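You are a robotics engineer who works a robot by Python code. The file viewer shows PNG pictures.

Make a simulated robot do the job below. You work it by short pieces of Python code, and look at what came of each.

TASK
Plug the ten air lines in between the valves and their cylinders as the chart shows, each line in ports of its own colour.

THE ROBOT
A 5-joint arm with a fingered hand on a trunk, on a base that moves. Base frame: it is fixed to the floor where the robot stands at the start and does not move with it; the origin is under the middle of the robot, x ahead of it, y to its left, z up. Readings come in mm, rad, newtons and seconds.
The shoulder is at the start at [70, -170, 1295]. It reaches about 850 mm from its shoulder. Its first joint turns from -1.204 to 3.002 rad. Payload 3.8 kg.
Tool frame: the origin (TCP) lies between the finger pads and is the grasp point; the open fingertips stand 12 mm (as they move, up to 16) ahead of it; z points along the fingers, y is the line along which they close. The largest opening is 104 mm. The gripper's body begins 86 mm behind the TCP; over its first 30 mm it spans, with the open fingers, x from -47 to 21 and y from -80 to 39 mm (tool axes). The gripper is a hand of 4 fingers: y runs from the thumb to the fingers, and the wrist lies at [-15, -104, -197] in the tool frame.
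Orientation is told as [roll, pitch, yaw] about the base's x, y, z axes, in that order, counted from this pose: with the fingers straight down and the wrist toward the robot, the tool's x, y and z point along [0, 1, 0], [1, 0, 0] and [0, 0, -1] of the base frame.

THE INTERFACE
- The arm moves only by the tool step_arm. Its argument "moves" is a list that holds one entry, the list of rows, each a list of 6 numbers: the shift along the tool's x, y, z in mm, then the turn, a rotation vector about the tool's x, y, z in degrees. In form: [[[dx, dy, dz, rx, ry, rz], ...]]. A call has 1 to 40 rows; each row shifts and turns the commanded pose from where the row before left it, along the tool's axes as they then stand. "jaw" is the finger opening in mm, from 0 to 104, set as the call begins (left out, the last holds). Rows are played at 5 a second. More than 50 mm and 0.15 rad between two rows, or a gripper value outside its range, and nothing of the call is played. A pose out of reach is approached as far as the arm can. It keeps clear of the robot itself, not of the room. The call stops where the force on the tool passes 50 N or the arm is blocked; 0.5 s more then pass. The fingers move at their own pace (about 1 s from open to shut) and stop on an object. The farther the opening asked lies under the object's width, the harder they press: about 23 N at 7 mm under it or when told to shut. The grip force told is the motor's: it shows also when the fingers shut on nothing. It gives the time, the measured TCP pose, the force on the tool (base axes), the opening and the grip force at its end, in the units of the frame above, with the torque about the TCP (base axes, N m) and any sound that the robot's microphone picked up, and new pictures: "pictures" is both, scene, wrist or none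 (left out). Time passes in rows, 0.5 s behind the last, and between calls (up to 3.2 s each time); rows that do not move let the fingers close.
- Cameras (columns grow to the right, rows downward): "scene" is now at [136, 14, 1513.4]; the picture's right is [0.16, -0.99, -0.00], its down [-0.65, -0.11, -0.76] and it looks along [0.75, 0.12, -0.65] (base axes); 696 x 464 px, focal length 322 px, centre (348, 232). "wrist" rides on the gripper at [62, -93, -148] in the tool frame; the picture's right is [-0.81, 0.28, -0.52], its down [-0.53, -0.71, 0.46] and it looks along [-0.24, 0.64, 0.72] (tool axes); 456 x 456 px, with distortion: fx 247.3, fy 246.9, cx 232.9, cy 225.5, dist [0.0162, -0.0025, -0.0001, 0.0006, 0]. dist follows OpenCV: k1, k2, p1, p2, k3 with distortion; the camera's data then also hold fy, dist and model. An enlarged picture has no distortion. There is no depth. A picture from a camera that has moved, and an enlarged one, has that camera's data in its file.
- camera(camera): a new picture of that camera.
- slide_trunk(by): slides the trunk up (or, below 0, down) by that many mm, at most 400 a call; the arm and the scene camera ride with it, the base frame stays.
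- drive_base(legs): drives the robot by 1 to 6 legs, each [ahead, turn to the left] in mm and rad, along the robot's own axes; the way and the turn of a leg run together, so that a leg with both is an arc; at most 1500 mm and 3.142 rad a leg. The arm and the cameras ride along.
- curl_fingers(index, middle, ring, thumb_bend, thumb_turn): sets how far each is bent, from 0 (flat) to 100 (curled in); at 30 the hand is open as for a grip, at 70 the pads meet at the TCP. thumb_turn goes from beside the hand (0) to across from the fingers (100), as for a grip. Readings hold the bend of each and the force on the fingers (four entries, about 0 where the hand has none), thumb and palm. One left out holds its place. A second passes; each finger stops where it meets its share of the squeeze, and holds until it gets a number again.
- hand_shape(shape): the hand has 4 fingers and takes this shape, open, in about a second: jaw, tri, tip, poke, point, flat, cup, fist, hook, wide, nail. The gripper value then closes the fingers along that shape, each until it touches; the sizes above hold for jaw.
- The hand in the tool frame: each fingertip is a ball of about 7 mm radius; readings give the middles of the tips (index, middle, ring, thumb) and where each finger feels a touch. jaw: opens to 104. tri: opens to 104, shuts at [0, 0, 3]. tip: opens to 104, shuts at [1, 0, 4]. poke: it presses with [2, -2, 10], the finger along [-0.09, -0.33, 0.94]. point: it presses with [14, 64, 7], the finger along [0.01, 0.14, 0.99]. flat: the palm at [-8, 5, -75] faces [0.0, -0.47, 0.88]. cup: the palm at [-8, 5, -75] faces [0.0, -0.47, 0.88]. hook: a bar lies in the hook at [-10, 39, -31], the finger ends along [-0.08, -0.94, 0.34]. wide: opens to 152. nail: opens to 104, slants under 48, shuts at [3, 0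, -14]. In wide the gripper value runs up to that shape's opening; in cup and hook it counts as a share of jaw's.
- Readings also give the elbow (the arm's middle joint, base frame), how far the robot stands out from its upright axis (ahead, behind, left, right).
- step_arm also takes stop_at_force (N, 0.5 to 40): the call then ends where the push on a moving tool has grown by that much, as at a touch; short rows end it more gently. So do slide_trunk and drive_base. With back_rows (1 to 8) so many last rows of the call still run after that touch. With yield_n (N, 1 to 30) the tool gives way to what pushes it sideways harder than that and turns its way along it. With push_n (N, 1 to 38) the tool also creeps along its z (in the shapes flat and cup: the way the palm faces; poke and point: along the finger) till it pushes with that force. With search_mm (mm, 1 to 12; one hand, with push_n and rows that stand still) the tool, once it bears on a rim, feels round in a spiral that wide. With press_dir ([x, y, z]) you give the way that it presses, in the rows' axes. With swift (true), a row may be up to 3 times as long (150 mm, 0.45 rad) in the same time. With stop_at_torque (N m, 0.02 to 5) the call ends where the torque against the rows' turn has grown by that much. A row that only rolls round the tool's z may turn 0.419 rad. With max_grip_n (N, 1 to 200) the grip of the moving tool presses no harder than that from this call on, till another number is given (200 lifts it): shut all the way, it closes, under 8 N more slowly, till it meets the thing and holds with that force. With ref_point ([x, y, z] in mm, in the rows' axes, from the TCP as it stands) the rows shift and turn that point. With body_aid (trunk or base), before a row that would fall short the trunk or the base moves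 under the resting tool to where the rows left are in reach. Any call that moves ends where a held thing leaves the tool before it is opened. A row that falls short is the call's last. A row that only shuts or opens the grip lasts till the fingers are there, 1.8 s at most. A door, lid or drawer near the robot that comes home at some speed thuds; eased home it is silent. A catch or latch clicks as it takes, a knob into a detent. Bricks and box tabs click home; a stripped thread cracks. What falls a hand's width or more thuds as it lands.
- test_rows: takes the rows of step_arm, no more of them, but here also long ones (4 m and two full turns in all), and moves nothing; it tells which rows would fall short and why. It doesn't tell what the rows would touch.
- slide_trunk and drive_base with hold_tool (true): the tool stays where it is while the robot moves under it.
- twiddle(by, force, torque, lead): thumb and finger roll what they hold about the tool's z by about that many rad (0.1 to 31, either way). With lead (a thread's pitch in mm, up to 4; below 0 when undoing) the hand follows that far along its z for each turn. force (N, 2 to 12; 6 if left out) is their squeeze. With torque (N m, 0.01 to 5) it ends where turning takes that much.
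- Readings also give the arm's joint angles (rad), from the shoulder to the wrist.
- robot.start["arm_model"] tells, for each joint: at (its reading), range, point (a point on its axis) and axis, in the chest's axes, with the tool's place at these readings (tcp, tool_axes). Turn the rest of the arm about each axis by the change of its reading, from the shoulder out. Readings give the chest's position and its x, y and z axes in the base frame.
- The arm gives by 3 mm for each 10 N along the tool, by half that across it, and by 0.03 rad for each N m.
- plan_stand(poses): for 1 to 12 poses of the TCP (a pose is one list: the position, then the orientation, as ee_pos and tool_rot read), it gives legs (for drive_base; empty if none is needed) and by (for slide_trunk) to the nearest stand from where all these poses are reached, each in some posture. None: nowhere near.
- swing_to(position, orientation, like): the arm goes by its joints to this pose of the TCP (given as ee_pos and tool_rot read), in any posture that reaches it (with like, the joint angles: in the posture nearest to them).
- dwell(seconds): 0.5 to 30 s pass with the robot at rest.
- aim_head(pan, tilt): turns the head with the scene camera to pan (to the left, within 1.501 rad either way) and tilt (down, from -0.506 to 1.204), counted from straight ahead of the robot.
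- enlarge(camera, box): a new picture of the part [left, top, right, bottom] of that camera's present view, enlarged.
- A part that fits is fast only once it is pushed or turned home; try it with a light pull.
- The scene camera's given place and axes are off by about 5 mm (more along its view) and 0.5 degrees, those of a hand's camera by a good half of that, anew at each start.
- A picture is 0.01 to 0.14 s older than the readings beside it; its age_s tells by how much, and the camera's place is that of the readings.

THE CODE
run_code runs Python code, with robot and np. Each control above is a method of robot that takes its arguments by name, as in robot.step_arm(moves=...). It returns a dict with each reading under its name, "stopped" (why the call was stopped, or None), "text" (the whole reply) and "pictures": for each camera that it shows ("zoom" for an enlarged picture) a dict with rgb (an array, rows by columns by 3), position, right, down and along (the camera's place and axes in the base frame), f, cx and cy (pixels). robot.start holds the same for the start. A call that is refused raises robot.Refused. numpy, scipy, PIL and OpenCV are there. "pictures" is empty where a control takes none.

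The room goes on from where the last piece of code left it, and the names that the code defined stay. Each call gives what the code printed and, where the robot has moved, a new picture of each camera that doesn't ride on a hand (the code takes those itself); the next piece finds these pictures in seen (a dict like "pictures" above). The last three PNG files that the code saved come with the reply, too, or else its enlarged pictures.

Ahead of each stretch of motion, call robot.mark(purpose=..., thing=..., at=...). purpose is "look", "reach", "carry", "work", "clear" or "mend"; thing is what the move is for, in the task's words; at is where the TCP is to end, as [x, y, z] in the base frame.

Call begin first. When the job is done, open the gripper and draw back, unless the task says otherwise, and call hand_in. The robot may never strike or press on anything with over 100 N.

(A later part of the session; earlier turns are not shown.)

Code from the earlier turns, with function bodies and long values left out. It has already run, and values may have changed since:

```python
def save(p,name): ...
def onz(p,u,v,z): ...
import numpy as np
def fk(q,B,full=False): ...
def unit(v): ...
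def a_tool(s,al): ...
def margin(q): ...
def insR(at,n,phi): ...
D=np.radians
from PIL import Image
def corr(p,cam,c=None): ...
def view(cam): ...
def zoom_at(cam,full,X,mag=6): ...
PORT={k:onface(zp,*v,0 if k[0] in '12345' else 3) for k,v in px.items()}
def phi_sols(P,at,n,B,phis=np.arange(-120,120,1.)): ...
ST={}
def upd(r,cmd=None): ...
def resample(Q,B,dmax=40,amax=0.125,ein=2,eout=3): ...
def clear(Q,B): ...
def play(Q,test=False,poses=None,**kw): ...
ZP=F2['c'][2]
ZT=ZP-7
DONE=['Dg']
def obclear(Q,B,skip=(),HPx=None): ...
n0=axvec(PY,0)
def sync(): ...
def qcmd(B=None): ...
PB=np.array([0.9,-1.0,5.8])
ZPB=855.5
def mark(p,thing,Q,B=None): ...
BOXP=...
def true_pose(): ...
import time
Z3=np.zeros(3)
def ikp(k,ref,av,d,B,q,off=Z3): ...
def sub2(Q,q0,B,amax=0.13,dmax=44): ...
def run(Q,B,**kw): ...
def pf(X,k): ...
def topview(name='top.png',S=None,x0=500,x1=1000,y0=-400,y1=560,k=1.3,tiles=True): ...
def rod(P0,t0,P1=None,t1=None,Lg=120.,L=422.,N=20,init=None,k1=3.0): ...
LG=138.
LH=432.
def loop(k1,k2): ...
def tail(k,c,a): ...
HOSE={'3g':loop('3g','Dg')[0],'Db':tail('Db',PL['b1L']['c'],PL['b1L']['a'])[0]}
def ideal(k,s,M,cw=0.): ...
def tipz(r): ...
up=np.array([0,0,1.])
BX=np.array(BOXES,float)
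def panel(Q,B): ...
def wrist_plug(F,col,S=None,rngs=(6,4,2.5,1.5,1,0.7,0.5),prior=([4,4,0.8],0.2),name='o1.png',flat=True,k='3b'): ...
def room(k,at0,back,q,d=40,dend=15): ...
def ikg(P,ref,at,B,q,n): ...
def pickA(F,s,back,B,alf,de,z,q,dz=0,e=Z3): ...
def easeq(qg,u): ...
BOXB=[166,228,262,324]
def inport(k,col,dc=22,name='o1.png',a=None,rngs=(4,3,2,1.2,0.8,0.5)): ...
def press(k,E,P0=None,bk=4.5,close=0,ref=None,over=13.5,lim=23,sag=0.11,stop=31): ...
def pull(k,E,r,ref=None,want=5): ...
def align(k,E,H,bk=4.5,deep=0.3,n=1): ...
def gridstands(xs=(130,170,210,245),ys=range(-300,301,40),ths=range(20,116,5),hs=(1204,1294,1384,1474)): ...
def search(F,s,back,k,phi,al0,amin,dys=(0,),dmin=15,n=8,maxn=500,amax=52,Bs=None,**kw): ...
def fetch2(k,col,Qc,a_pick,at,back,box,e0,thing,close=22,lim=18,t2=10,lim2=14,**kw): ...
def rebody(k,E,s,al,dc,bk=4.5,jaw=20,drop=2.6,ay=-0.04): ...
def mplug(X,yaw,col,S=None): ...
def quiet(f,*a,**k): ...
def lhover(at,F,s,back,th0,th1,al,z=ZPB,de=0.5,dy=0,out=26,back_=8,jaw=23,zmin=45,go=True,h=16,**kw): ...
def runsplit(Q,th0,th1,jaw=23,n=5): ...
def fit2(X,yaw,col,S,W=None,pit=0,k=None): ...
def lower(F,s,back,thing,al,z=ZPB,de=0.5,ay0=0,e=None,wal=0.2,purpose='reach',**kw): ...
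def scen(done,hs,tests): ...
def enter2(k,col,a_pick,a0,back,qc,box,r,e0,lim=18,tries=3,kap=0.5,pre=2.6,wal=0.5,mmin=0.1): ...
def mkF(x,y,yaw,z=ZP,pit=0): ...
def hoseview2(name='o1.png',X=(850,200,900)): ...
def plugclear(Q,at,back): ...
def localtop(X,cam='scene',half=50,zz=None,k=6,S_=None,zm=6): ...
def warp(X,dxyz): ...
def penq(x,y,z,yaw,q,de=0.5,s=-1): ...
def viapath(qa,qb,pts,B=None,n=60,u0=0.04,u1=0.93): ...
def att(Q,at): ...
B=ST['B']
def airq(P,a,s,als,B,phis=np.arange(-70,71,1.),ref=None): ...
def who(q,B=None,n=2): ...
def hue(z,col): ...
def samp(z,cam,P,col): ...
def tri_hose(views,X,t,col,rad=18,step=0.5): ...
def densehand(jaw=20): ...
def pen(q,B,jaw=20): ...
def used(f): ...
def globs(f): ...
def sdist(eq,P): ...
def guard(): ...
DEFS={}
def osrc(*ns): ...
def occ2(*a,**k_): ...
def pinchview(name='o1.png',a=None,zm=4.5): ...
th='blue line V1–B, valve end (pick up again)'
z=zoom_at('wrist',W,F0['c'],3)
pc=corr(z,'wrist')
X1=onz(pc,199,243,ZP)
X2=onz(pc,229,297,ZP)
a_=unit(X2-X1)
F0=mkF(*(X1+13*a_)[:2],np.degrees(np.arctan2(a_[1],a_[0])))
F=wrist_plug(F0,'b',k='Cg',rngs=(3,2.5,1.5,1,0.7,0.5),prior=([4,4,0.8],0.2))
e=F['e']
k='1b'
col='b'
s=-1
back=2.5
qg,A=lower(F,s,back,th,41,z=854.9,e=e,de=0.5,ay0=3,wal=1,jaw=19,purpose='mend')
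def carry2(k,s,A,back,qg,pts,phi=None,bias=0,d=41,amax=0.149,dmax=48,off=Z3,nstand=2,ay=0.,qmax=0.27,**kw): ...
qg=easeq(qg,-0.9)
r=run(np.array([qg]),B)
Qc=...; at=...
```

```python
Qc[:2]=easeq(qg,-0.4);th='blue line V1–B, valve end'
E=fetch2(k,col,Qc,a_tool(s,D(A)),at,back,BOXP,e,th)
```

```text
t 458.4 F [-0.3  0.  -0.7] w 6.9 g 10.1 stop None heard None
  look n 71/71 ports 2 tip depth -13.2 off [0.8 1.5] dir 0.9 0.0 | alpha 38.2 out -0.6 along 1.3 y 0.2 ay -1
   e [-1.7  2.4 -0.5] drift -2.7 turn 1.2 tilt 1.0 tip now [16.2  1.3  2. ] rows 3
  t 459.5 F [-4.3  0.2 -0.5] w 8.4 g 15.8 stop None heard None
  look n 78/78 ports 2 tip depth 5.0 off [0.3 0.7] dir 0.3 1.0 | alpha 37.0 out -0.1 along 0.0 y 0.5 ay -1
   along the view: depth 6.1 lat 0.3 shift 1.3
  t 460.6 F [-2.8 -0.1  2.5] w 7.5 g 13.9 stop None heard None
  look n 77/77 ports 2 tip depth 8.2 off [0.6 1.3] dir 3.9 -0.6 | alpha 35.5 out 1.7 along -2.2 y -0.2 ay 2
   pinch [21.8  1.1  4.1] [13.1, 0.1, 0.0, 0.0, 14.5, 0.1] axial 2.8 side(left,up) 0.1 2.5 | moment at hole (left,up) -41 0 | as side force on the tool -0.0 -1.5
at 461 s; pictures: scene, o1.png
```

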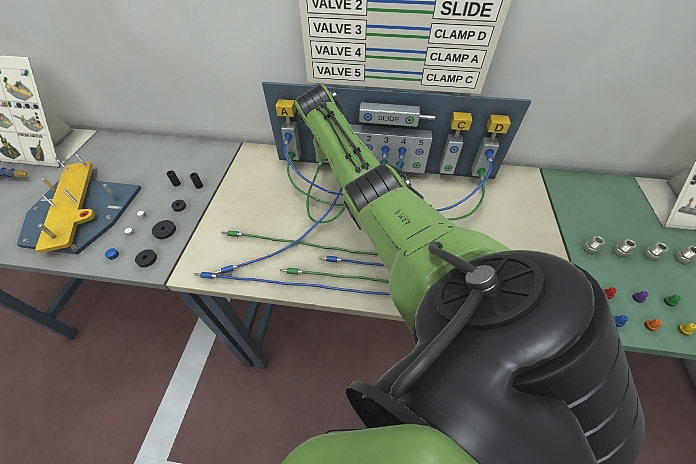

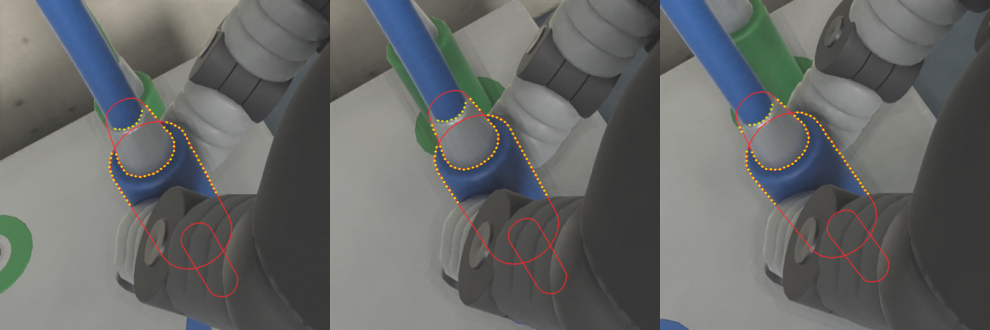

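```python
dc=22.6
r=rebody(k,E,-1,41,dc,drop=2.0)
H=inport(k,col,dc,a=unit(n0+0.08*up))
```

```text
[11. 14. 16.] (20, 32)
  t 462.3 F [ 0.5 -0.6  0.3] w 22.2 g 0.1 stop None heard None
n [93] centre [21.1 -0.4 -1. ] tip [-9.8  0.6  0.4] dir 1.9 2.7 last shift -0.1 pinch [26.  -0.7 -1.8] e [-0.4  2.7 -0.5]
at 462 s; pictures: scene, o1.png
```

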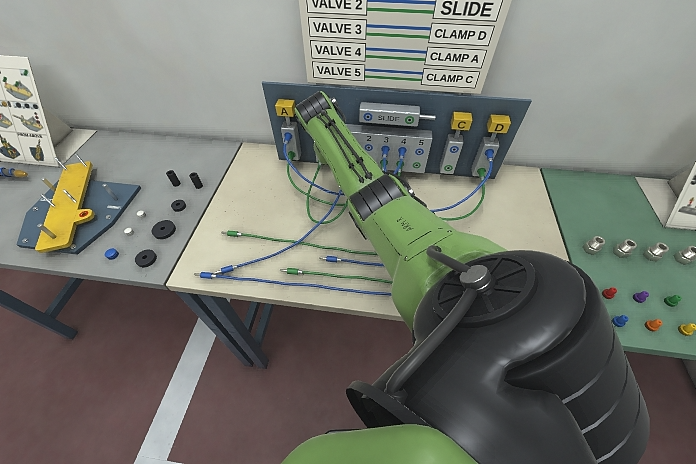

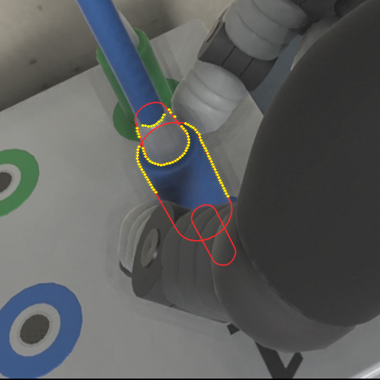

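```python
P0=align(k,E,H,bk=4,deep=0.4);print(P0)
r=press(k,E,P0,bk=4,close=3,sag=0.06)
if r.get('heard')=='snap': r=pull(k,E,r,want=6)
print(DONE);S=topview();Image.fromarray(localtop((560,410),S_=S,half=70,k=5,zm=5)).save('o1.png')
```

```text
t 462.8 F [0.2 0.  0. ] w 21.9 g 0.0 stop None heard None
[25.137 -0.547 -1.197]
  t 466.3 F [-10.8  -1.2  -1.7] w 10.0 g 23.4 stop None heard snap
   pinch [14.9 -0.   0.8] [22.4, 0.0, 0.1, 0.1, 21.8, 0.0] margin 0.67 axial 10.9 side(left,up) -0.5 -1.7 | moment at hole (left,up) 20 67 | as side force on the tool -3.2 0.9
  t 467.4 F [ 5.2  0.3 -0.7] w 9.4 g 23.2 stop None heard None
['Dg', '3g', 'Db', 'Ag', '4g', '3b', '4b', 'Bg', 'Ab', '1g', '1b']
at 467 s; pictures: scene, top.png, o1.png
```

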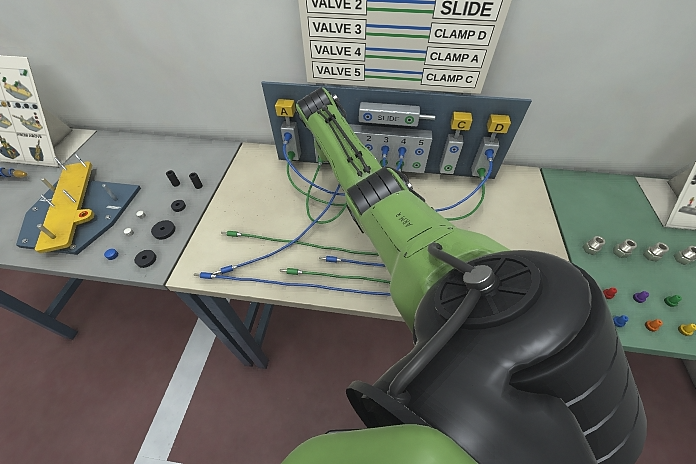

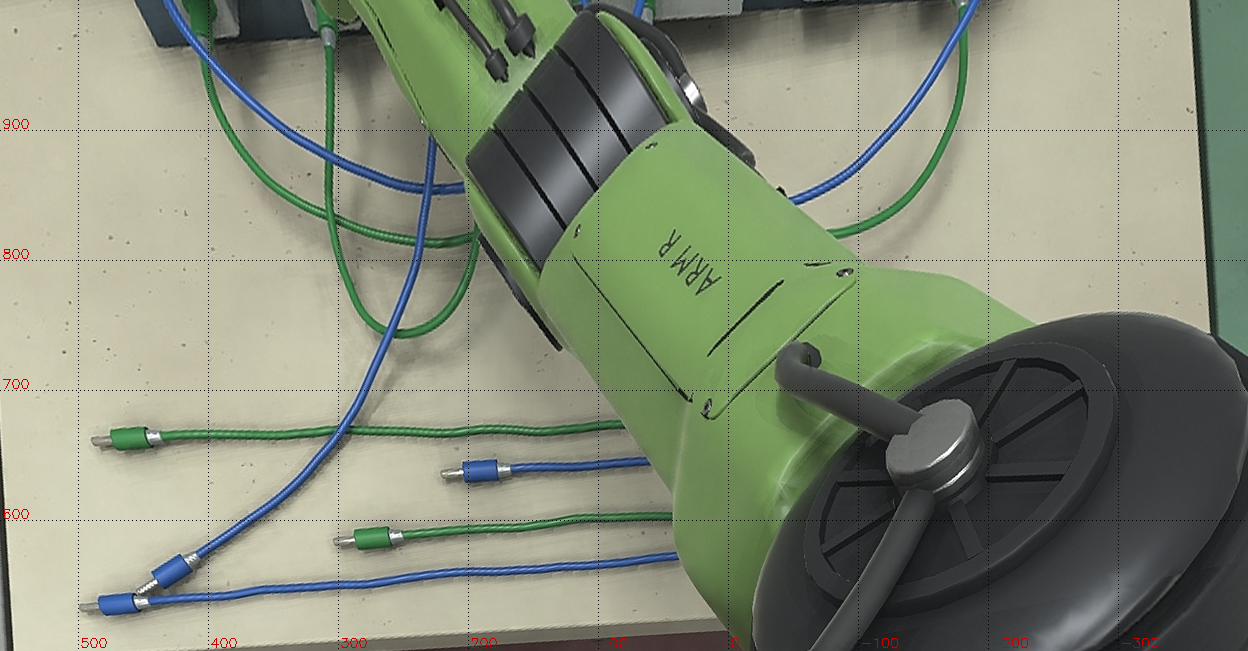

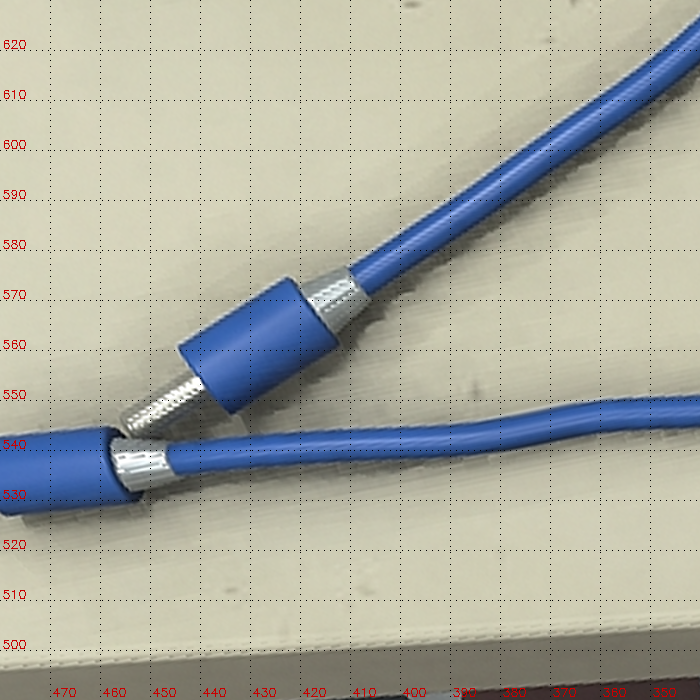

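```python
Fb3L=mplug((560,428),122,'b',S);Fb5L=mplug((536,470),94,'b',S)
Bs=gridstands(xs=(90,130,170,210,245),ys=range(-120,221,30),ths=range(50,111,5),hs=(1230,1317,1400,1474))
o=search(Fb3L,1,3,'Bb',(36,20),34,28,amax=42,Bs=Bs,dys=(0,-5,-10),n=16,maxn=350)
```

```text
c [559.5 426.7 857.1] yaw 127.8 pit 7.1 n [140] med [0.08]
c [534.7 466.7 856.9] yaw 96.3 pit 1.3 n [152] med [0.1]
candidates 1001 3
0 1.20 2 [ 130. -120.] 100 1230 al 30.4 dy 0 [-0.7  1.5  1.7 -0.5  2.7] (260, 150) phi 19.0 [ 1.   1.2  0.2 -1.4  2.5] m 0.21 se 0.28 panel 9 (43, 63)
1 1.27 2 [ 90. -90.] 95 1230 al 36.4 dy -5 [-0.6  1.3  1.7 -0.4  2.6] (262, 146) phi 22.0 [ 1.   1.1  0.2 -1.3  2.5] m 0.21 se 0.32 panel 9 (39, 60)
2 1.28 2 [ 90. -60.] 90 1230 al 41.3 dy -10 [-0.5  1.2  1.8 -0.5  2.4] (267, 144) phi 19.0 [ 0.8  1.1  0.6 -1.5  2.6] m 0.34 se 0.24 panel 9 (43, 58)
3 1.35 2 [ 90. -90.] 95 1230 al 37.2 dy -10 [-0.6  1.3  1.7 -0.5  2.6] (267, 147) phi 22.0 [ 1.   1.1  0.3 -1.3  2.5] m 0.23 se 0.31 panel 9 (40, 60)
4 1.68 3 [ 210. -120.] 75 1317 al 31.6 dy -10 [ 0.2  0.1  1.5 -0.8  1.1] (268, 152) phi 34.0 [ 0.8  0.6  0.9 -1.6  2.7] m 0.23 se 0.19 panel 9 (35, 61)
5 1.72 3 [ 170. -120.] 65 1317 al 28.1 dy -10 [ 0.3 -0.   1.3 -0.8  0.9] (269, 156) phi 43.0 [ 1.   0.5  0.6 -1.3  2.6] m 0.36 se 0.31 panel 9 (28, 59)
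6 1.78 3 [210. -90.] 70 1317 al 30.8 dy -10 [ 0.2  0.   1.6 -0.9  1. ] (268, 153) phi 34.0 [ 0.7  0.6  1.  -1.6  2.7] m 0.25 se 0.18 panel 9 (34, 61)
7 1.81 3 [ 210. -120.] 70 1317 al 32.7 dy -10 [ 0.2  0.   1.5 -0.8  1. ] (268, 151) phi 40.0 [ 0.8  0.5  1.  -1.6  2.8] m 0.20 se 0.19 panel 9 (31, 59)
8 1.82 3 [210. -90.] 65 1317 al 31.7 dy -10 [ 0.2 -0.1  1.5 -0.8  0.9] (268, 152) phi 40.0 [ 0.7  0.5  1.1 -1.6  2.7] m 0.25 se 0.19 panel 9 (30, 59)
9 1.85 3 [245.  30.] 65 1474 al 28.4 dy -10 [-0.1 -0.   1.3 -0.4  0.9] (269, 156) phi 28.0 [ 0.4  0.5  1.1 -1.5  2.7] m 0.22 se 0.18 panel 9 (38, 62)
10 1.86 3 [ 210. -120.] 80 1317 al 30.1 dy -10 [ 0.1  0.2  1.6 -0.9  1.2] (269, 154) phi 25.0 [ 0.8  0.7  0.9 -1.7  2.7] m 0.21 se 0.18 panel 9 (39, 63)
11 1.86 3 [ 245. -120.] 70 1317 al 30.2 dy -5 [ 0.2 -0.   1.5 -0.9  0.9] (265, 152) phi 37.0 [ 0.7  0.5  1.1 -1.7  2.8] m 0.20 se 0.17 panel 9 (32, 60)
12 1.86 3 [245.  30.] 65 1400 al 28.5 dy -10 [-0.1 -0.   1.7 -0.6  0.9] (269, 155) phi 25.0 [ 0.4  0.5  1.3 -1.7  2.7] m 0.21 se 0.16 panel 9 (40, 63)
13 1.92 3 [245.   0.] 65 1400 al 30.2 dy -10 [-0.1 -0.   1.6 -0.6  0.9] (269, 154) phi 31.0 [ 0.4  0.5  1.3 -1.6  2.7] m 0.23 se 0.16 panel 9 (36, 62)
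14 1.93 3 [245.  60.] 70 1474 al 30.4 dy -10 [-0.2  0.1  1.4 -0.3  1. ] (269, 154) phi 19.0 [ 0.3  0.6  1.2 -1.5  2.8] m 0.16 se 0.16 panel 9 (44, 64)
15 1.95 3 [210.  30.] 75 1474 al 30.8 dy -10 [-0.1  0.2  1.3 -0.3  1.2] (268, 153) phi 19.0 [ 0.4  0.6  0.9 -1.4  2.8] m 0.19 se 0.19 panel 9 (46, 64)
at 467 s; pictures: 1291_zoom.png, 1292_zoom.png
```

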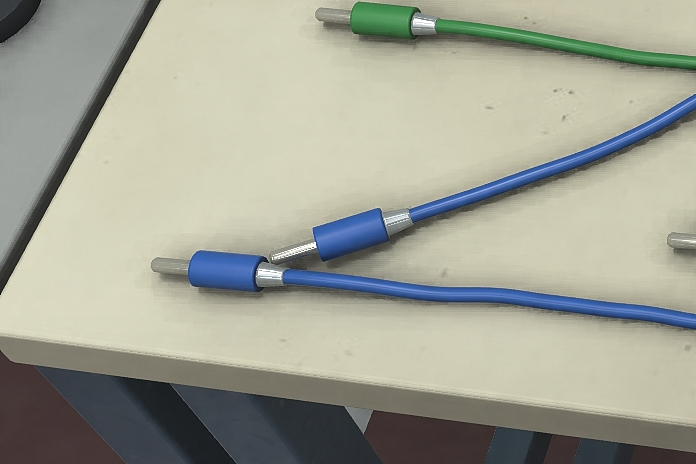

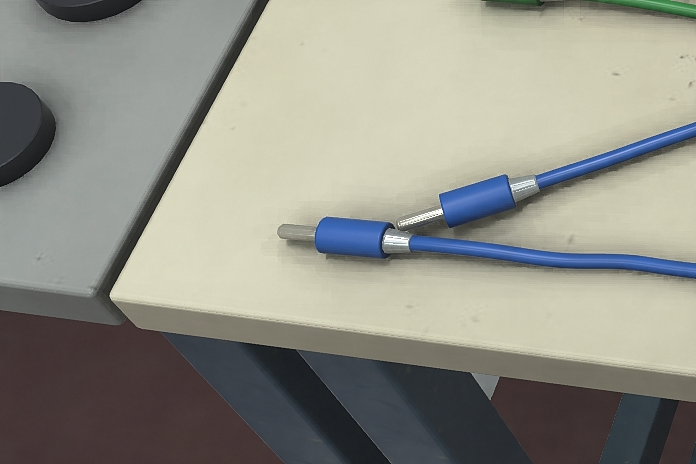

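```python
Fb3L=mkF(559.8,427.3,123)
Bs=gridstands(xs=(130,160,190,220,250),ys=range(-160,121,20),ths=range(50,91,4),hs=(1260,1317,1400,1474))
o=search(Fb3L,1,3,'Bb',(38,14),35,30,amax=42,Bs=Bs,dys=(-6,-10,-14),n=16,maxn=400)
```

```text
candidates 1930 2
0 0.48 1 [130.   0.] 58 1317 al 35.3 dy -14 [ 0.1  0.   1.6 -0.9  0.9] (277, 161) phi 39.0 [ 0.8  0.5  0.9 -1.4  2.6] m 0.36 se 0.23 panel 9 (31, 57)
1 0.53 1 [130.   0.] 62 1317 al 34.3 dy -14 [ 0.1  0.1  1.7 -0.9  1. ] (277, 162) phi 36.0 [ 0.8  0.6  0.9 -1.4  2.6] m 0.38 se 0.23 panel 9 (33, 59)
2 0.67 1 [130.   0.] 66 1317 al 33.1 dy -14 [ 0.1  0.2  1.7 -1.   1.1] (277, 163) phi 30.0 [ 0.8  0.6  0.9 -1.5  2.6] m 0.37 se 0.22 panel 9 (36, 61)
3 0.71 1 [130.   0.] 62 1400 al 35.7 dy -14 [ 0.1  0.1  1.4 -0.6  1. ] (277, 161) phi 39.0 [ 0.8  0.5  0.6 -1.1  2.7] m 0.29 se 0.30 panel 9 (31, 57)
4 0.73 1 [130.   0.] 66 1400 al 36.3 dy -14 [ 0.1  0.2  1.4 -0.6  1.1] (277, 160) phi 36.0 [ 0.7  0.6  0.7 -1.2  2.7] m 0.26 se 0.28 panel 9 (33, 58)
5 0.77 2 [160.  60.] 54 1317 al 34.6 dy -14 [-0.  -0.   1.8 -1.   0.8] (277, 162) phi 36.0 [ 0.7  0.5  1.2 -1.6  2.6] m 0.32 se 0.19 panel 9 (33, 59)
6 0.78 1 [130.   0.] 58 1400 al 35.6 dy -14 [ 0.1  0.   1.3 -0.6  0.9] (277, 161) phi 42.0 [ 0.8  0.5  0.6 -1.1  2.6] m 0.31 se 0.32 panel 9 (29, 56)
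7 0.79 2 [160.  60.] 58 1317 al 34.3 dy -14 [-0.1  0.   1.9 -1.   0.9] (277, 162) phi 33.0 [ 0.6  0.6  1.2 -1.6  2.6] m 0.27 se 0.18 panel 9 (36, 60)
8 0.83 3 [160.  40.] 58 1317 al 36.0 dy -14 [-0.   0.   1.8 -0.9  0.9] (277, 161) phi 36.0 [ 0.6  0.5  1.2 -1.6  2.6] m 0.32 se 0.18 panel 9 (33, 58)
9 0.85 3 [160.  40.] 58 1317 al 30.6 dy -10 [ 0.   0.   1.8 -1.   0.8] (274, 163) phi 33.0 [ 0.7  0.5  1.1 -1.6  2.5] m 0.27 se 0.19 panel 9 (35, 61)
10 0.87 2 [160.  60.] 62 1400 al 35.9 dy -14 [-0.1  0.1  1.6 -0.6  1. ] (277, 161) phi 30.0 [ 0.5  0.6  1.  -1.4  2.7] m 0.27 se 0.20 panel 9 (36, 60)
11 0.88 2 [160.  60.] 58 1400 al 34.8 dy -14 [-0.1  0.   1.6 -0.7  0.9] (277, 162) phi 33.0 [ 0.6  0.5  1.  -1.4  2.6] m 0.31 se 0.20 panel 9 (34, 59)
12 0.88 2 [160.  60.] 54 1400 al 34.1 dy -14 [-0.  -0.   1.5 -0.7  0.8] (277, 162) phi 39.0 [ 0.6  0.4  1.  -1.3  2.6] m 0.35 se 0.21 panel 9 (32, 58)
13 0.89 2 [160.  60.] 62 1317 al 34.1 dy -14 [-0.1  0.1  1.9 -1.   1. ] (277, 162) phi 27.0 [ 0.6  0.6  1.2 -1.7  2.6] m 0.22 se 0.18 panel 9 (39, 62)
14 0.90 2 [190. 100.] 58 1400 al 35.5 dy -14 [-0.2  0.   1.7 -0.6  0.9] (277, 161) phi 30.0 [ 0.4  0.6  1.3 -1.5  2.7] m 0.27 se 0.17 panel 9 (37, 60)
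15 0.90 2 [190. 100.] 54 1400 al 34.1 dy -14 [-0.2 -0.   1.7 -0.7  0.8] (277, 162) phi 33.0 [ 0.5  0.5  1.2 -1.5  2.6] m 0.33 se 0.17 panel 9 (35, 60)
at 467 s; pictures: none, as the robot has not moved
```

```python
HOSE['1b']=tail('1b',Fb3L['c'],Fb3L['a'])[0]
th0='blue line V1–B, valve end';th='blue line V1–B, cylinder end'
Q=lhover(E['av'],Fb3L,1,3,th0,th,35,z=855.5,dy=-14,h=17,go=False,zmin=90,out=30,jaw=20)
print([(fk(q,B)[0]+fk(q,B)[1]@PB).round().astype(int).tolist() for q in Q[::2]])
```

```text
alpha 34.7 [ 0.14  0.04  1.7  -0.99  0.91]
rows 22 
 table [81, 83, 92, 108, 112, 110, 109, 108, 107, 105, 103, 101, 98, 93, 86, 76, 64, 51, 40, 30, 22, 14] 
 face [10, 10, 14, 23, 42, 61, 81, 103, 124, 146, 164, 182, 200, 217, 233, 248, 261, 273, 286, 298, 307, 311] 
 plugs [-1, -2, 4, 26, 38, 28, 18, 15, 20, 43, 68, 92, 110, 121, 134, 143, 143, 143, 139, 134, 131, 129] 
 elbow 135.0 every row is in reach
[[928, 196, 955], [923, 208, 965], [890, 242, 981], [842, 272, 975], [791, 305, 970], [742, 335, 963], [695, 363, 957], [651, 386, 946], [616, 403, 924], [586, 415, 900], [564, 423, 881]]
at 467 s; pictures: scene
```

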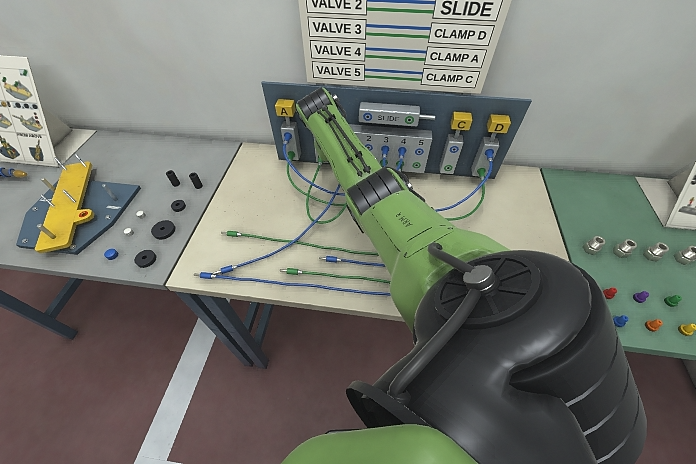

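```python
r=runsplit(Q,th0,th,jaw=20)
F=wrist_plug(Fb3L,'b',k='Bb');e=F['e']
W=view('wrist');z=zoom_at('wrist',W,F['c'],2.5);save(z,'o2.png');print(ST['r']['fingertips'])
```

```text
t 470.3 F [-0.1  0.1  0.4] w 18.2 g 0.1 stop None heard None
  t 474.9 F [ 0.2 -0.1 -0.3] w 18.2 g 0.0 stop None heard None
   portfix [0. 0. 0.] []
c [560.2 425.7 857.2] yaw 123.3 pit 0.0 n [70] med [0.03] moved [ 0.4 -1.6 -0. ] e [1.6 1.3 1.4]
[[-0.1, 16.8, 3.4], [-7.8, -3.9, -47.0], [-25.3, -6.5, -55.4], [0.9, -17.9, 2.9]]
at 475 s; pictures: scene, w.png, o1.png, o2.png
```

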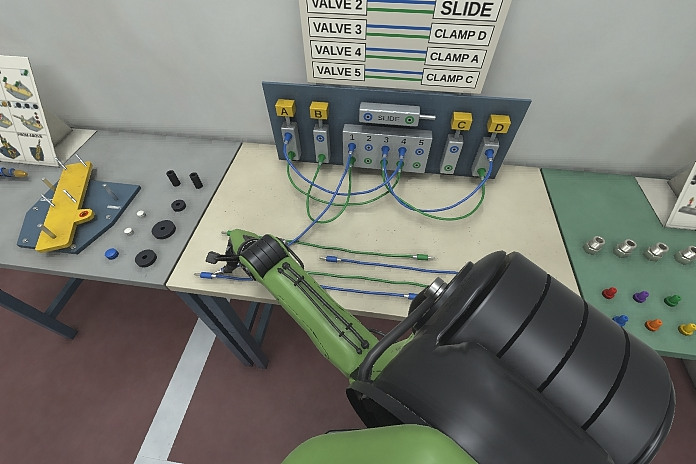

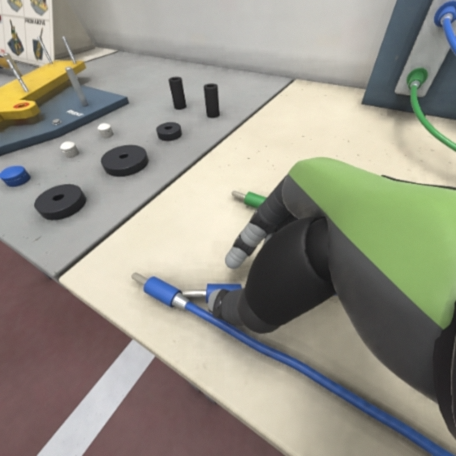

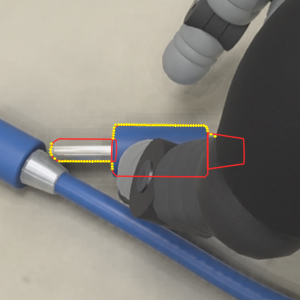

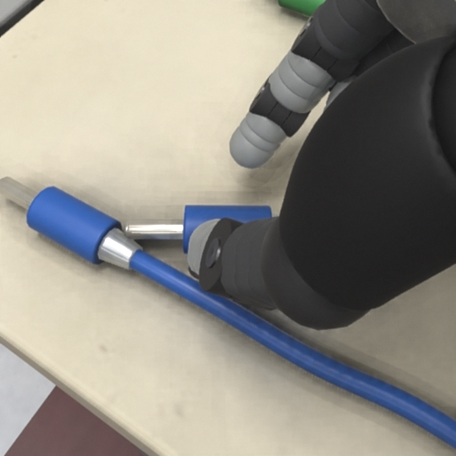

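```python
q0=qcmd();p,R=fk(q0,B);yd=unit(R[:,1]*[1,1,0]);uu=R.T@up;P0=F['c']-2*F['a'];P0[2]=855.5;q=q0;Q=[]
for u_,h_ in ((1,9),(4,5.5),(9,3),(17,2.2),(26,2.2),(23,3)): q=ikg(P0+u_*yd+[0,0,h_]-e,PB,uu,B,q,up);Q.append(q)
Q=sub2(Q,q0,B);print(np.array(Q).round(2)[[0,-1]],clear(Q,B)[0].round())
mark('reach',th,Q);r=run(Q,B,stop_at_force=None) if False else run(Q,B);print(r['finger forces'])
F0=mkF(*(F['c']+22*yd)[:2],112)
F=wrist_plug(F0,'b',k='Bb',rngs=(6,4,2.5,1.5,1,0.7,0.5),prior=([5,5,0.8],0.25));e=F['e']
print([(alf,)+tuple(np.round(pickA(F,1,2,B,alf,0.5,855.4,qcmd(),e=e)[1:3],1).tolist()) for alf in (28,30,32,34,36)])
```

```text
[[ 0.13  0.04  1.67 -0.96  0.91]
 [ 0.18  0.07  1.59 -0.93  0.94]] [ 5.  1. -1. -2. -2. -1.]
  t 476.6 F [-0.6  0.3 -0.4] w 22.7 g 0.0 stop None heard None
[0.0, 0.0, 0.1, 0.0, 0.0, 0.0]
   portfix [0. 0. 0.] []
c [580.5 433.  857.2] yaw 124.0 pit 0.0 n [42] med [0.24] moved [-0.6  0.2 -0. ] e [0.8 1.9 1.3]
[(28, 28.1, -11.7), (30, 30.1, -13.3), (32, 32.1, -14.7), (34, 34.1, -16.0), (36, 36.1, -17.2)]
at 477 s; pictures: scene, w.png, o1.png
```

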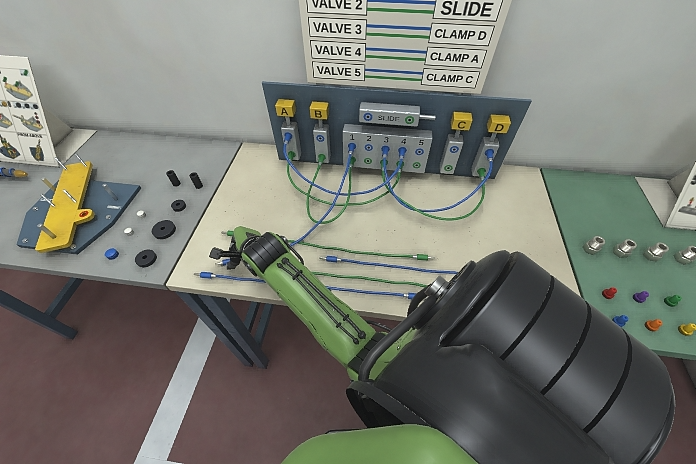

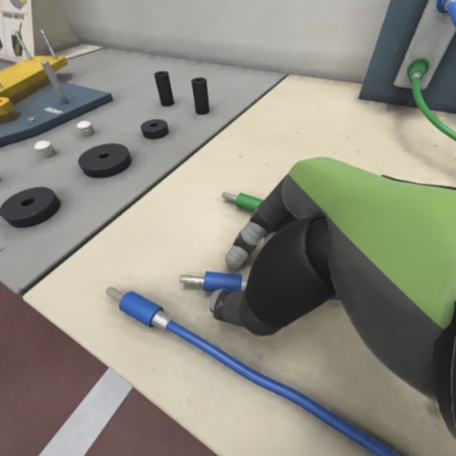

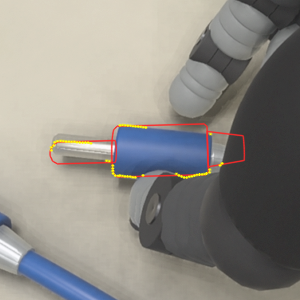

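```python
F=wrist_plug(mkF(580.3,433,117),'b',k='Bb',rngs=(2.5,1.5,1,0.7,0.5),prior=([2,2,0.8],0.08));e=F['e']
print([(alf,)+tuple(np.round(pickA(F,1,2,B,alf,0.5,855.4,qcmd(),e=e)[1:3],1).tolist()) for alf in (28,30,32,34,36)])
```

```text
portfix [0. 0. 0.] []
c [579.7 431.6 857.2] yaw 115.9 pit 0.0 n [112] med [0.08] moved [-0.6 -1.4 -0. ] e [0.9 2.  1.2]
[(28, 28.0, -3.7), (30, 30.0, -5.3), (32, 32.0, -6.8), (34, 34.0, -8.2), (36, 36.0, -9.4)]
at 477 s; pictures: w.png, o1.png
```

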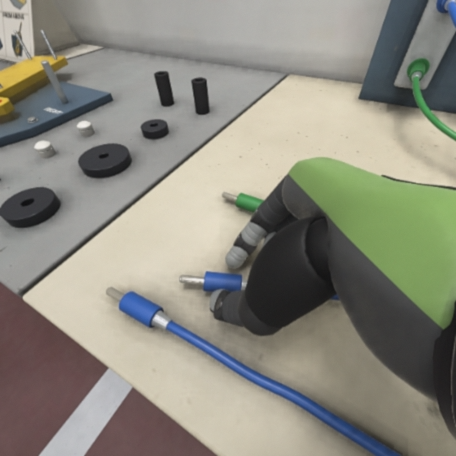

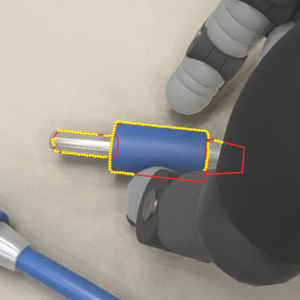

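```python
def lower(F,s,back,thing,al,z=ZPB,de=0.5,ay0=0,e=None,wal=0.2,purpose='reach',hs=(10,4,1,0),**kw):
    B=ST['B'];q0=qcmd();o=[]
    for alf in np.arange(10,58,0.5):
        q,A,ay,okk=pickA(F,s,back,B,alf,de,z,q0,e=e)
        if okk and margin(q)>0.05: o.append((abs(ay-ay0)+wal*abs(A-al)+2*np.abs(q-q0).max(),alf,A,ay,q))
    _,alf,A,ay,qg=min(o,key=lambda x:x[0])
    Q=sub2([pickA(F,s,back,B,alf,de,z,qg,h,e)[0] for h in hs],q0,B,amax=0.09,dmax=12)
    mark(purpose,thing,Q);r=run(Q,B,**kw);true_pose();X=tipz(r)
    print('alpha %.1f flat %.0f ay %.1f'%(A,alf,ay),'tips (along, side)',[(round(float((x-F['c'])@F['a']),1),round(float((x-F['c'])@np.cross([0,0,1],unit(F['a']*[1,1,0]))),1)) for x in X],'touch',r.get('touch'),r['fingertips'][0],r['fingertips'][3]);return Q[-1],A
k='Bb';col='b';s=1;back=2;HOSE.pop('1b')
qg,A=lower(F,s,back,th,33,z=855.4,e=e,de=0.5,ay0=-7,wal=1,hs=(1.5,0))
Qc,at=carry2(k,s,A,back,qg,[(625,425,905),(715,390,960),(808,330,990),(866,298,982)],phi=39,bias=-1,ay=-0.1,off=-e,u0=0.0,u1=1.0)
room(k,at,back,Qc[-1]);print(att(Qc[2:],at),ideal('Bb',1,rod(PORT['Bb']-36*n0,-n0,PORT['1b']-36*n0,n0,LG,LH)[1]))
```

```text
t 477.7 F [-0.1 -1.   4.7] w 20.5 g 0.1 stop None heard None
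tip centres above table [8.  9.8] F [-0.1 -1.   4.7] [0.6, 0.0, 0.0, 0.0, 3.0, 0.0]
alpha 33.0 flat 33 ay -7.6 tips (along, side) [(-3.1, -16.5), (0.4, 16.2)] touch [[-5.8, 16.8, 11.5], None, None, [-5.2, -19.2, 10.6]] [0.2, 16.3, 4.7] [0.4, -16.6, 2.8]
phi 36.0 q [ 0.83  0.49  0.9  -1.56  2.61] of [36.0]
rows 16 
 table [7, 24, 40, 55, 69, 82, 94, 105, 113, 120, 124, 124, 121, 113, 107, 103] 
 panel [294, 286, 263, 240, 219, 200, 182, 167, 152, 136, 121, 105, 83, 61, 43, 34] 
 hand [149, 144, 130, 119, 112, 98, 79, 62, 51, 42, 29, 28, 35, 45, 48, 41] 
 plug [212, 204, 187, 171, 156, 143, 122, 99, 74, 51, 32, 29, 35, 49, 55, 50] 
 pinch [[581, 428, 864], [616, 426, 900], [665, 414, 930], [710, 393, 957], [754, 365, 978], [799, 336, 989], [848, 307, 987], [889, 288, 974]] max dq [0.08 0.04 0.16 0.08 0.15] every row is in reach
(0,0) m 0.39/0.43 miss 0.0 panel 5 ob (32, 61) | (10,0) m 0.18/0.22 miss 0.0 panel 5 ob (32, 52) | (-10,0) m 0.47/0.01 miss 0.0 panel 76 ob (129, 110) | (0,6) m 0.45/0.49 miss 0.0 panel 7 ob (31, 60) | (0,-6) m 0.34/0.38 miss 0.0 panel 4 ob (34, 60)
[(112, 2, -1), (107, 4, -4), (100, 7, -7), (92, 8, -11), (84, 9, -14), (76, 10, -18), (68, 10, -21), (59, 10, -23), (51, 9, -25), (43, 8, -27), (35, 7, -29), (27, 5, -30), (19, 4, -32), (11, 2, -33), (6, 0, -34), (3, 0, -35)] (np.float64(-41.0), np.float64(10.2))
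at 478 s; pictures: scene
```

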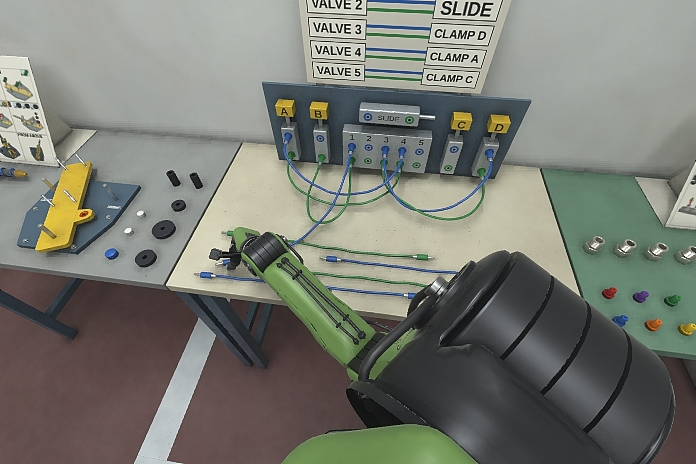

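```python
Qc,at=quiet(carry2,k,s,A,back,qg,[(625,425,905),(715,390,960),(808,330,990),(866,298,982)],phi=39,bias=-2.5,ay=-0.07,off=-e,u0=0.0,u1=1.0)
print(len(Qc),Qc[-1].round(2),ikp(k,PB,at,18,B,Qc[-1]).round(2),play(Qc,test=True).strip())
Qc[:2]=easeq(qg,-0.2)
E=fetch2(k,col,Qc,a_tool(s,D(A)),at,back,BOXB,e,th)
```

```text
18 [ 0.84  0.49  0.9  -1.56  2.57] [ 0.95  0.5   0.68 -1.43  2.53] every row is in reach
  t 481.9 F [-0.3  0.1 -0.6] w 10.2 g 9.6 stop None heard None
  look n 83/89 ports 1 tip depth -10.9 off [-3.7  2.8] dir -6.8 5.5 | alpha 21.9 out 0.5 along 2.6 y 0.2 ay -2
   e [-0.4  1.8  1.4] drift 11.1 turn 6.2 tilt 8.5 tip now [14.5 -5.   5. ] rows 5
  t 484.0 F [0.5 1.1 0.8] w 0.1 g 2.9 stop stopped in row 5: the held thing left the tool; the commanded pose is now the measured one heard None
at 484 s; pictures: scene, o1.png
```

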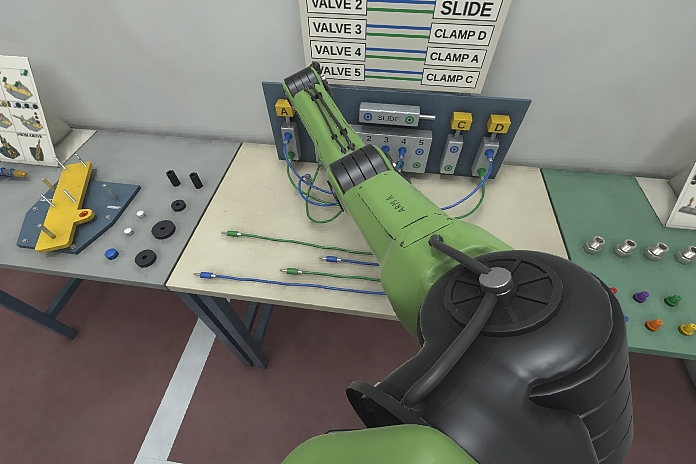

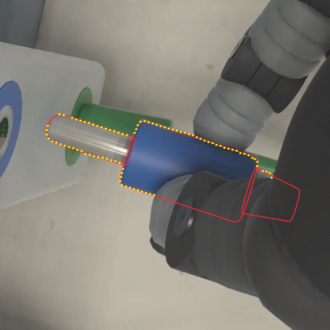

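```python
upd(ST['r']);sync()
W=true_pose();save(W,'w.png');S=view('scene');z=zoom_at('scene',S,np.array([880,320,900.]),4);save(z,'o1.png');print(pf(ST['p']+ST['R']@PB,k).round(1))
```

```text
sync: meas-cmd [ 1.8  1.  -1.6] [ 0.  0. -0.]
[26.1  0.7  0.1]
at 484 s; pictures: scene, w.png, o1.png
```

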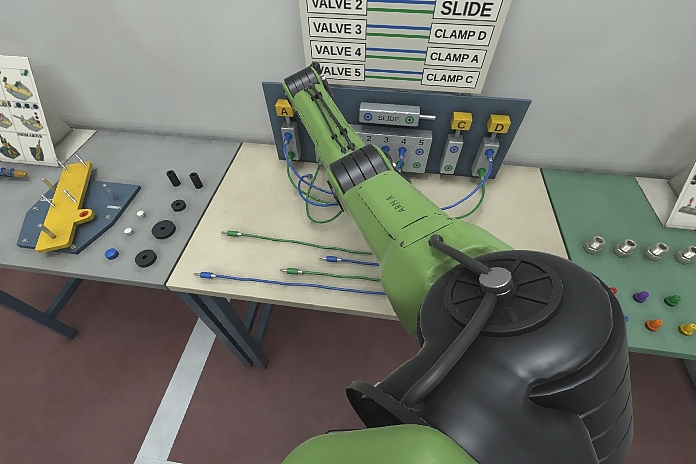

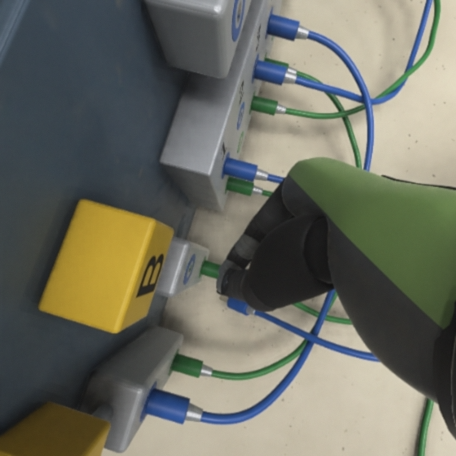

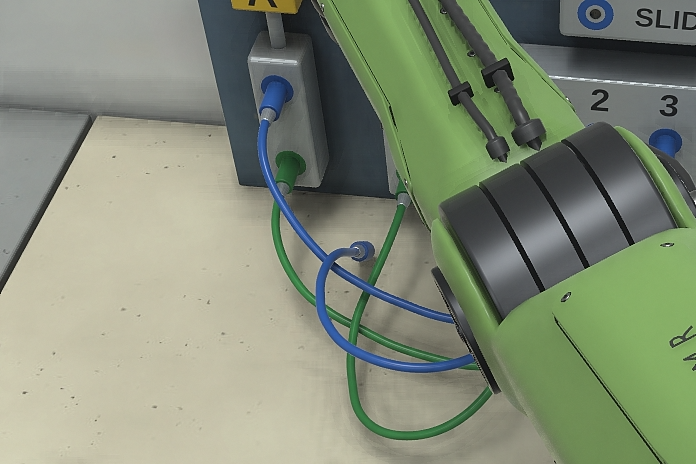

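```python
def tri(pa,ua,pb,ub):
    o1,o2=np.array(pa['position']),np.array(pb['position']);d1=unit(onz(pa,*ua,800)-o1);d2=unit(onz(pb,*ub,800)-o2);t=np.linalg.lstsq(np.c_[d1,-d2],o2-o1,rcond=None)[0];X1,X2=o1+t[0]*d1,o2+t[1]*d2;return (X1+X2)/2,np.linalg.norm(X1-X2)
X1,g1=tri(corr(z,'scene'),(355,252),corr(W,'wrist'),(256,313));X2,g2=tri(corr(z,'scene'),(365,250),corr(W,'wrist'),(238,304));print(X1,g1,X2,g2)
a_=unit(X2-X1);Fd=fit2(X2,np.degrees(np.arctan2(a_[1],a_[0])),'b',S,W,pit=np.degrees(np.arcsin(a_[2])),k='Bb');print(Fd['c']+31*Fd['a'],pf(Fd['c'],'Bb'))
```

```text
[875.943 316.624 885.743] 2.3310297191130704 [895.627 316.766 869.851] 2.9327187646144077
c [893.5 317.1 870.8] yaw 5.7 pit -40.5 n [86, 111] med [0.11, 0.07]
[916.935 319.492 850.686] [  46.418   30.532 -100.569]
at 484 s; pictures: o1.png
```

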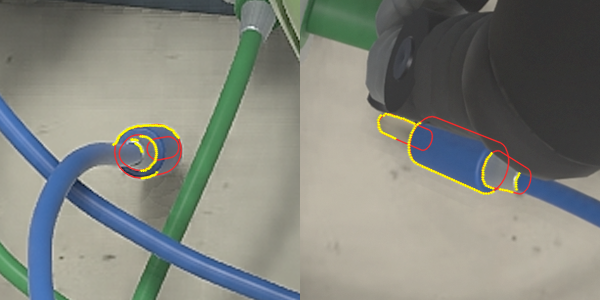

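```python
Xc,g=tri(corr(z,'scene'),(328,262),corr(W,'wrist'),(314,340));print(Xc,g)
X=loop('4b','Ab')[0];i=np.argmin(np.abs(X[:,1]-Xc[1]));print(X[i]);w=np.exp(-((X[:,1]-280)/140)**2)*np.sin(np.linspace(0,np.pi,len(X)))**0.8;dv=(Xc-[0,0,3]-X[i])/w[i];dv[1]=0;HOSE['4b']=X+w[:,None]*dv
hoseview2(X=(860,300,900))
P=Fd['c']-3*Fd['a']
for s_ in (-1,1):
    for al,ph,q in airq(P,Fd['a'],s_,(35,42,50,58,66),B,phis=np.arange(-80,81,2.)): print(s_,al,ph,q.round(2),pen(q,B,18),panel([q],B).round(),clear([q],B)[0].round())
```

```text
[825.639 315.662 922.378] 0.17430369843706306
[818.866 317.112 948.671]
-1 58 72.0 [0.44 0.5  0.66 0.29 0.59] {'4g': 10, '4b': -12, 'Bg': -10, 'pl': -2} [31.] [3.]
-1 66 64.0 [0.41 0.5  0.8  0.1  0.4 ] {'4b': -3, 'Bg': -9, 'pl': -1} [33.] [4.]
at 484 s; pictures: o1.png
```

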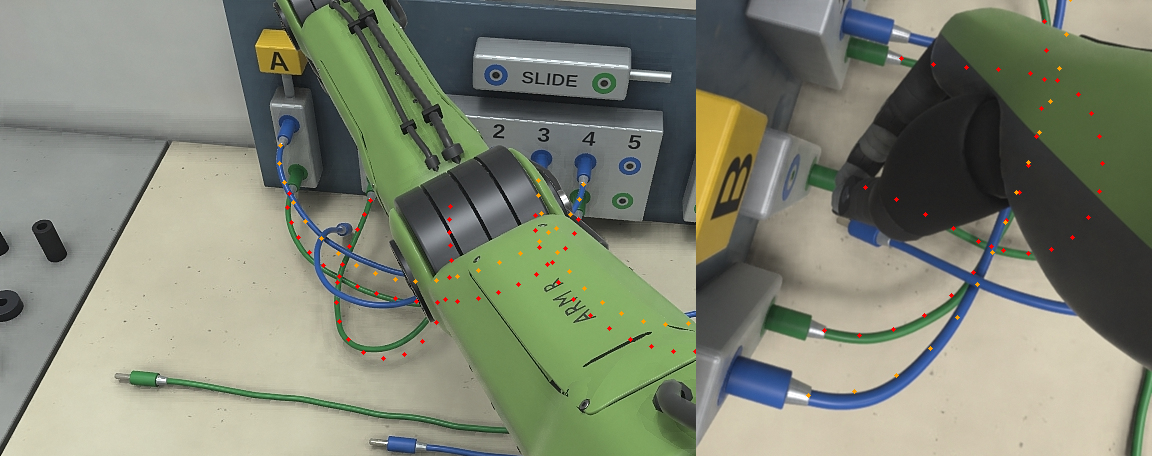

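```python
def penR(p,R,jaw=18):
    Hd,Rd=densehand(jaw);X=p+Hd@R.T;o={}
    for kk,P in HOSE.items():
        P=np.concatenate([P[:-1]*(1-u)+P[1:]*u for u in (0,0.25,0.5,0.75)]);o[kk]=(np.linalg.norm(X[:,None]-P[None],axis=2)-Rd[:,None]-3).min()
    P=np.array([PORT[kk]-d*n0 for kk in DONE for d in (3,7,13,19,26,31)]);pl=(np.linalg.norm(X[:,None]-P[None],axis=2)-Rd[:,None]-np.tile([7,7,7,7,5,4],len(DONE))).min()
    Xp=pf(X,'3g');Xp[:,2]+=PORT['3g'][2];d=np.maximum(BX[None,:,:,0]-Xp[:,None],Xp[:,None]-BX[None,:,:,1]);pn=((np.linalg.norm(np.clip(d,0,None),axis=2)+np.minimum(d.max(2),0)).min(1)-Rd).min()
    kk=min(o,key=o.get);return f"{kk}{o[kk]:.0f}/{min(pl,pn):.0f}/{(X[:,2]-Rd).min()-ZT:.0f}"
for s_ in (-1,1):
    for al in (30,40,50,60):
        o=[]
        for ph in (-60,-45,-30,-15,0,15):
            R=insR(a_tool(s_,D(al)),Fd['a'],D(ph));o.append(f"{ph}: "+penR(Fd['c']-4*Fd['a']-R@PB,R))
        print(s_,al,' | '.join(o))
```

```text
-1 30 -60: 4b-15/-29/6 | -45: 4b-27/-44/8 | -30: 4b-13/-45/10 | -15: Bg-4/-43/13 | 0: Bg-14/-32/15 | 15: Bg-6/-45/12
-1 40 -60: 4b-22/-25/6 | -45: 4b-34/-29/8 | -30: 4b-15/-27/10 | -15: Bg-5/-32/13 | 0: Bg-13/-19/15 | 15: Bg-7/-11/12
-1 50 -60: 4b-28/2/6 | -45: 4b-31/-3/8 | -30: 4b-16/-5/10 | -15: Bg-7/-3/13 | 0: Bg-12/6/15 | 15: Bg-7/1/12
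-1 60 -60: 4b-32/17/6 | -45: 4b-27/12/8 | -30: 4b-19/8/10 | -15: 4b-12/8/13 | 0: Bg-12/12/15 | 15: Bg-7/5/12
1 30 -60: 4b-19/11/5 | -45: 4b-27/-0/7 | -30: 4b-36/-13/9 | -15: 4b-15/-10/12 | 0: Bg-9/-25/15 | 15: Bg-12/-39/13
1 40 -60: 4b-22/19/5 | -45: 4b-30/11/7 | -30: 4b-28/4/9 | -15: 4b-22/-3/12 | 0: Bg-8/-8/15 | 15: Bg-11/-33/13
1 50 -60: 4b-24/20/5 | -45: 4b-26/13/7 | -30: 4b-24/5/9 | -15: 4b-19/1/12 | 0: 4b-11/-0/15 | 15: Bg-10/-18/13
1 60 -60: 4b-24/18/5 | -45: 4b-26/12/7 | -30: 4b-23/7/9 | -15: 4b-17/5/12 | 0: 4b-16/10/15 | 15: Bg-12/12/13
at 484 s; pictures: none, as the robot has not moved
```

```python
P=Fd['c']-4*Fd['a'];out=[];t0=time.time()
for lab,B1,mc in gridstands(xs=(130,170,210,245),ys=range(20,381,40),ths=range(55,116,5),hs=(1317,1400,1474)):
    for al in (54,62):
        s_=[x for x in airq(P,Fd['a'],-1,(al,),B1,phis=np.arange(-36,1,3.)) if margin(x[2])>0.15]
        if not s_: continue
        ins=[(float(ph),q) for ph,q in phi_sols(PORT['Bb']-25*n0,a_tool(-1,D(al-4)),n0,B1,np.arange(-60,-14,3.)) if margin(q)>0.15]
        if ins: out.append((B1,al,s_[0],min(ins,key=lambda x:np.abs(x[1]-s_[0][2]).max()),mc))
print(len(out),round(time.time()-t0))
for B1,al,s_,ins,mc in sorted(out,key=lambda x:x[4]+0.03*abs(x[3][0]+40)+0.03*abs(x[2][1]+18)+0.3*np.abs(x[3][1]-x[2][2]).max())[:16]:
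    print(B1[:2].round(),round(np.degrees(B1[2])),int(B1[3]),al,'phi',s_[1],s_[2].round(1),penR(*fk(s_[2],B1)),'ins',ins[0],ins[1].round(1),'m %.2f'%margin(ins[1]),penR(*fk(ins[1],B1)),round(mc,2))
```

```text
0 11
at 484 s; pictures: none, as the robot has not moved
```

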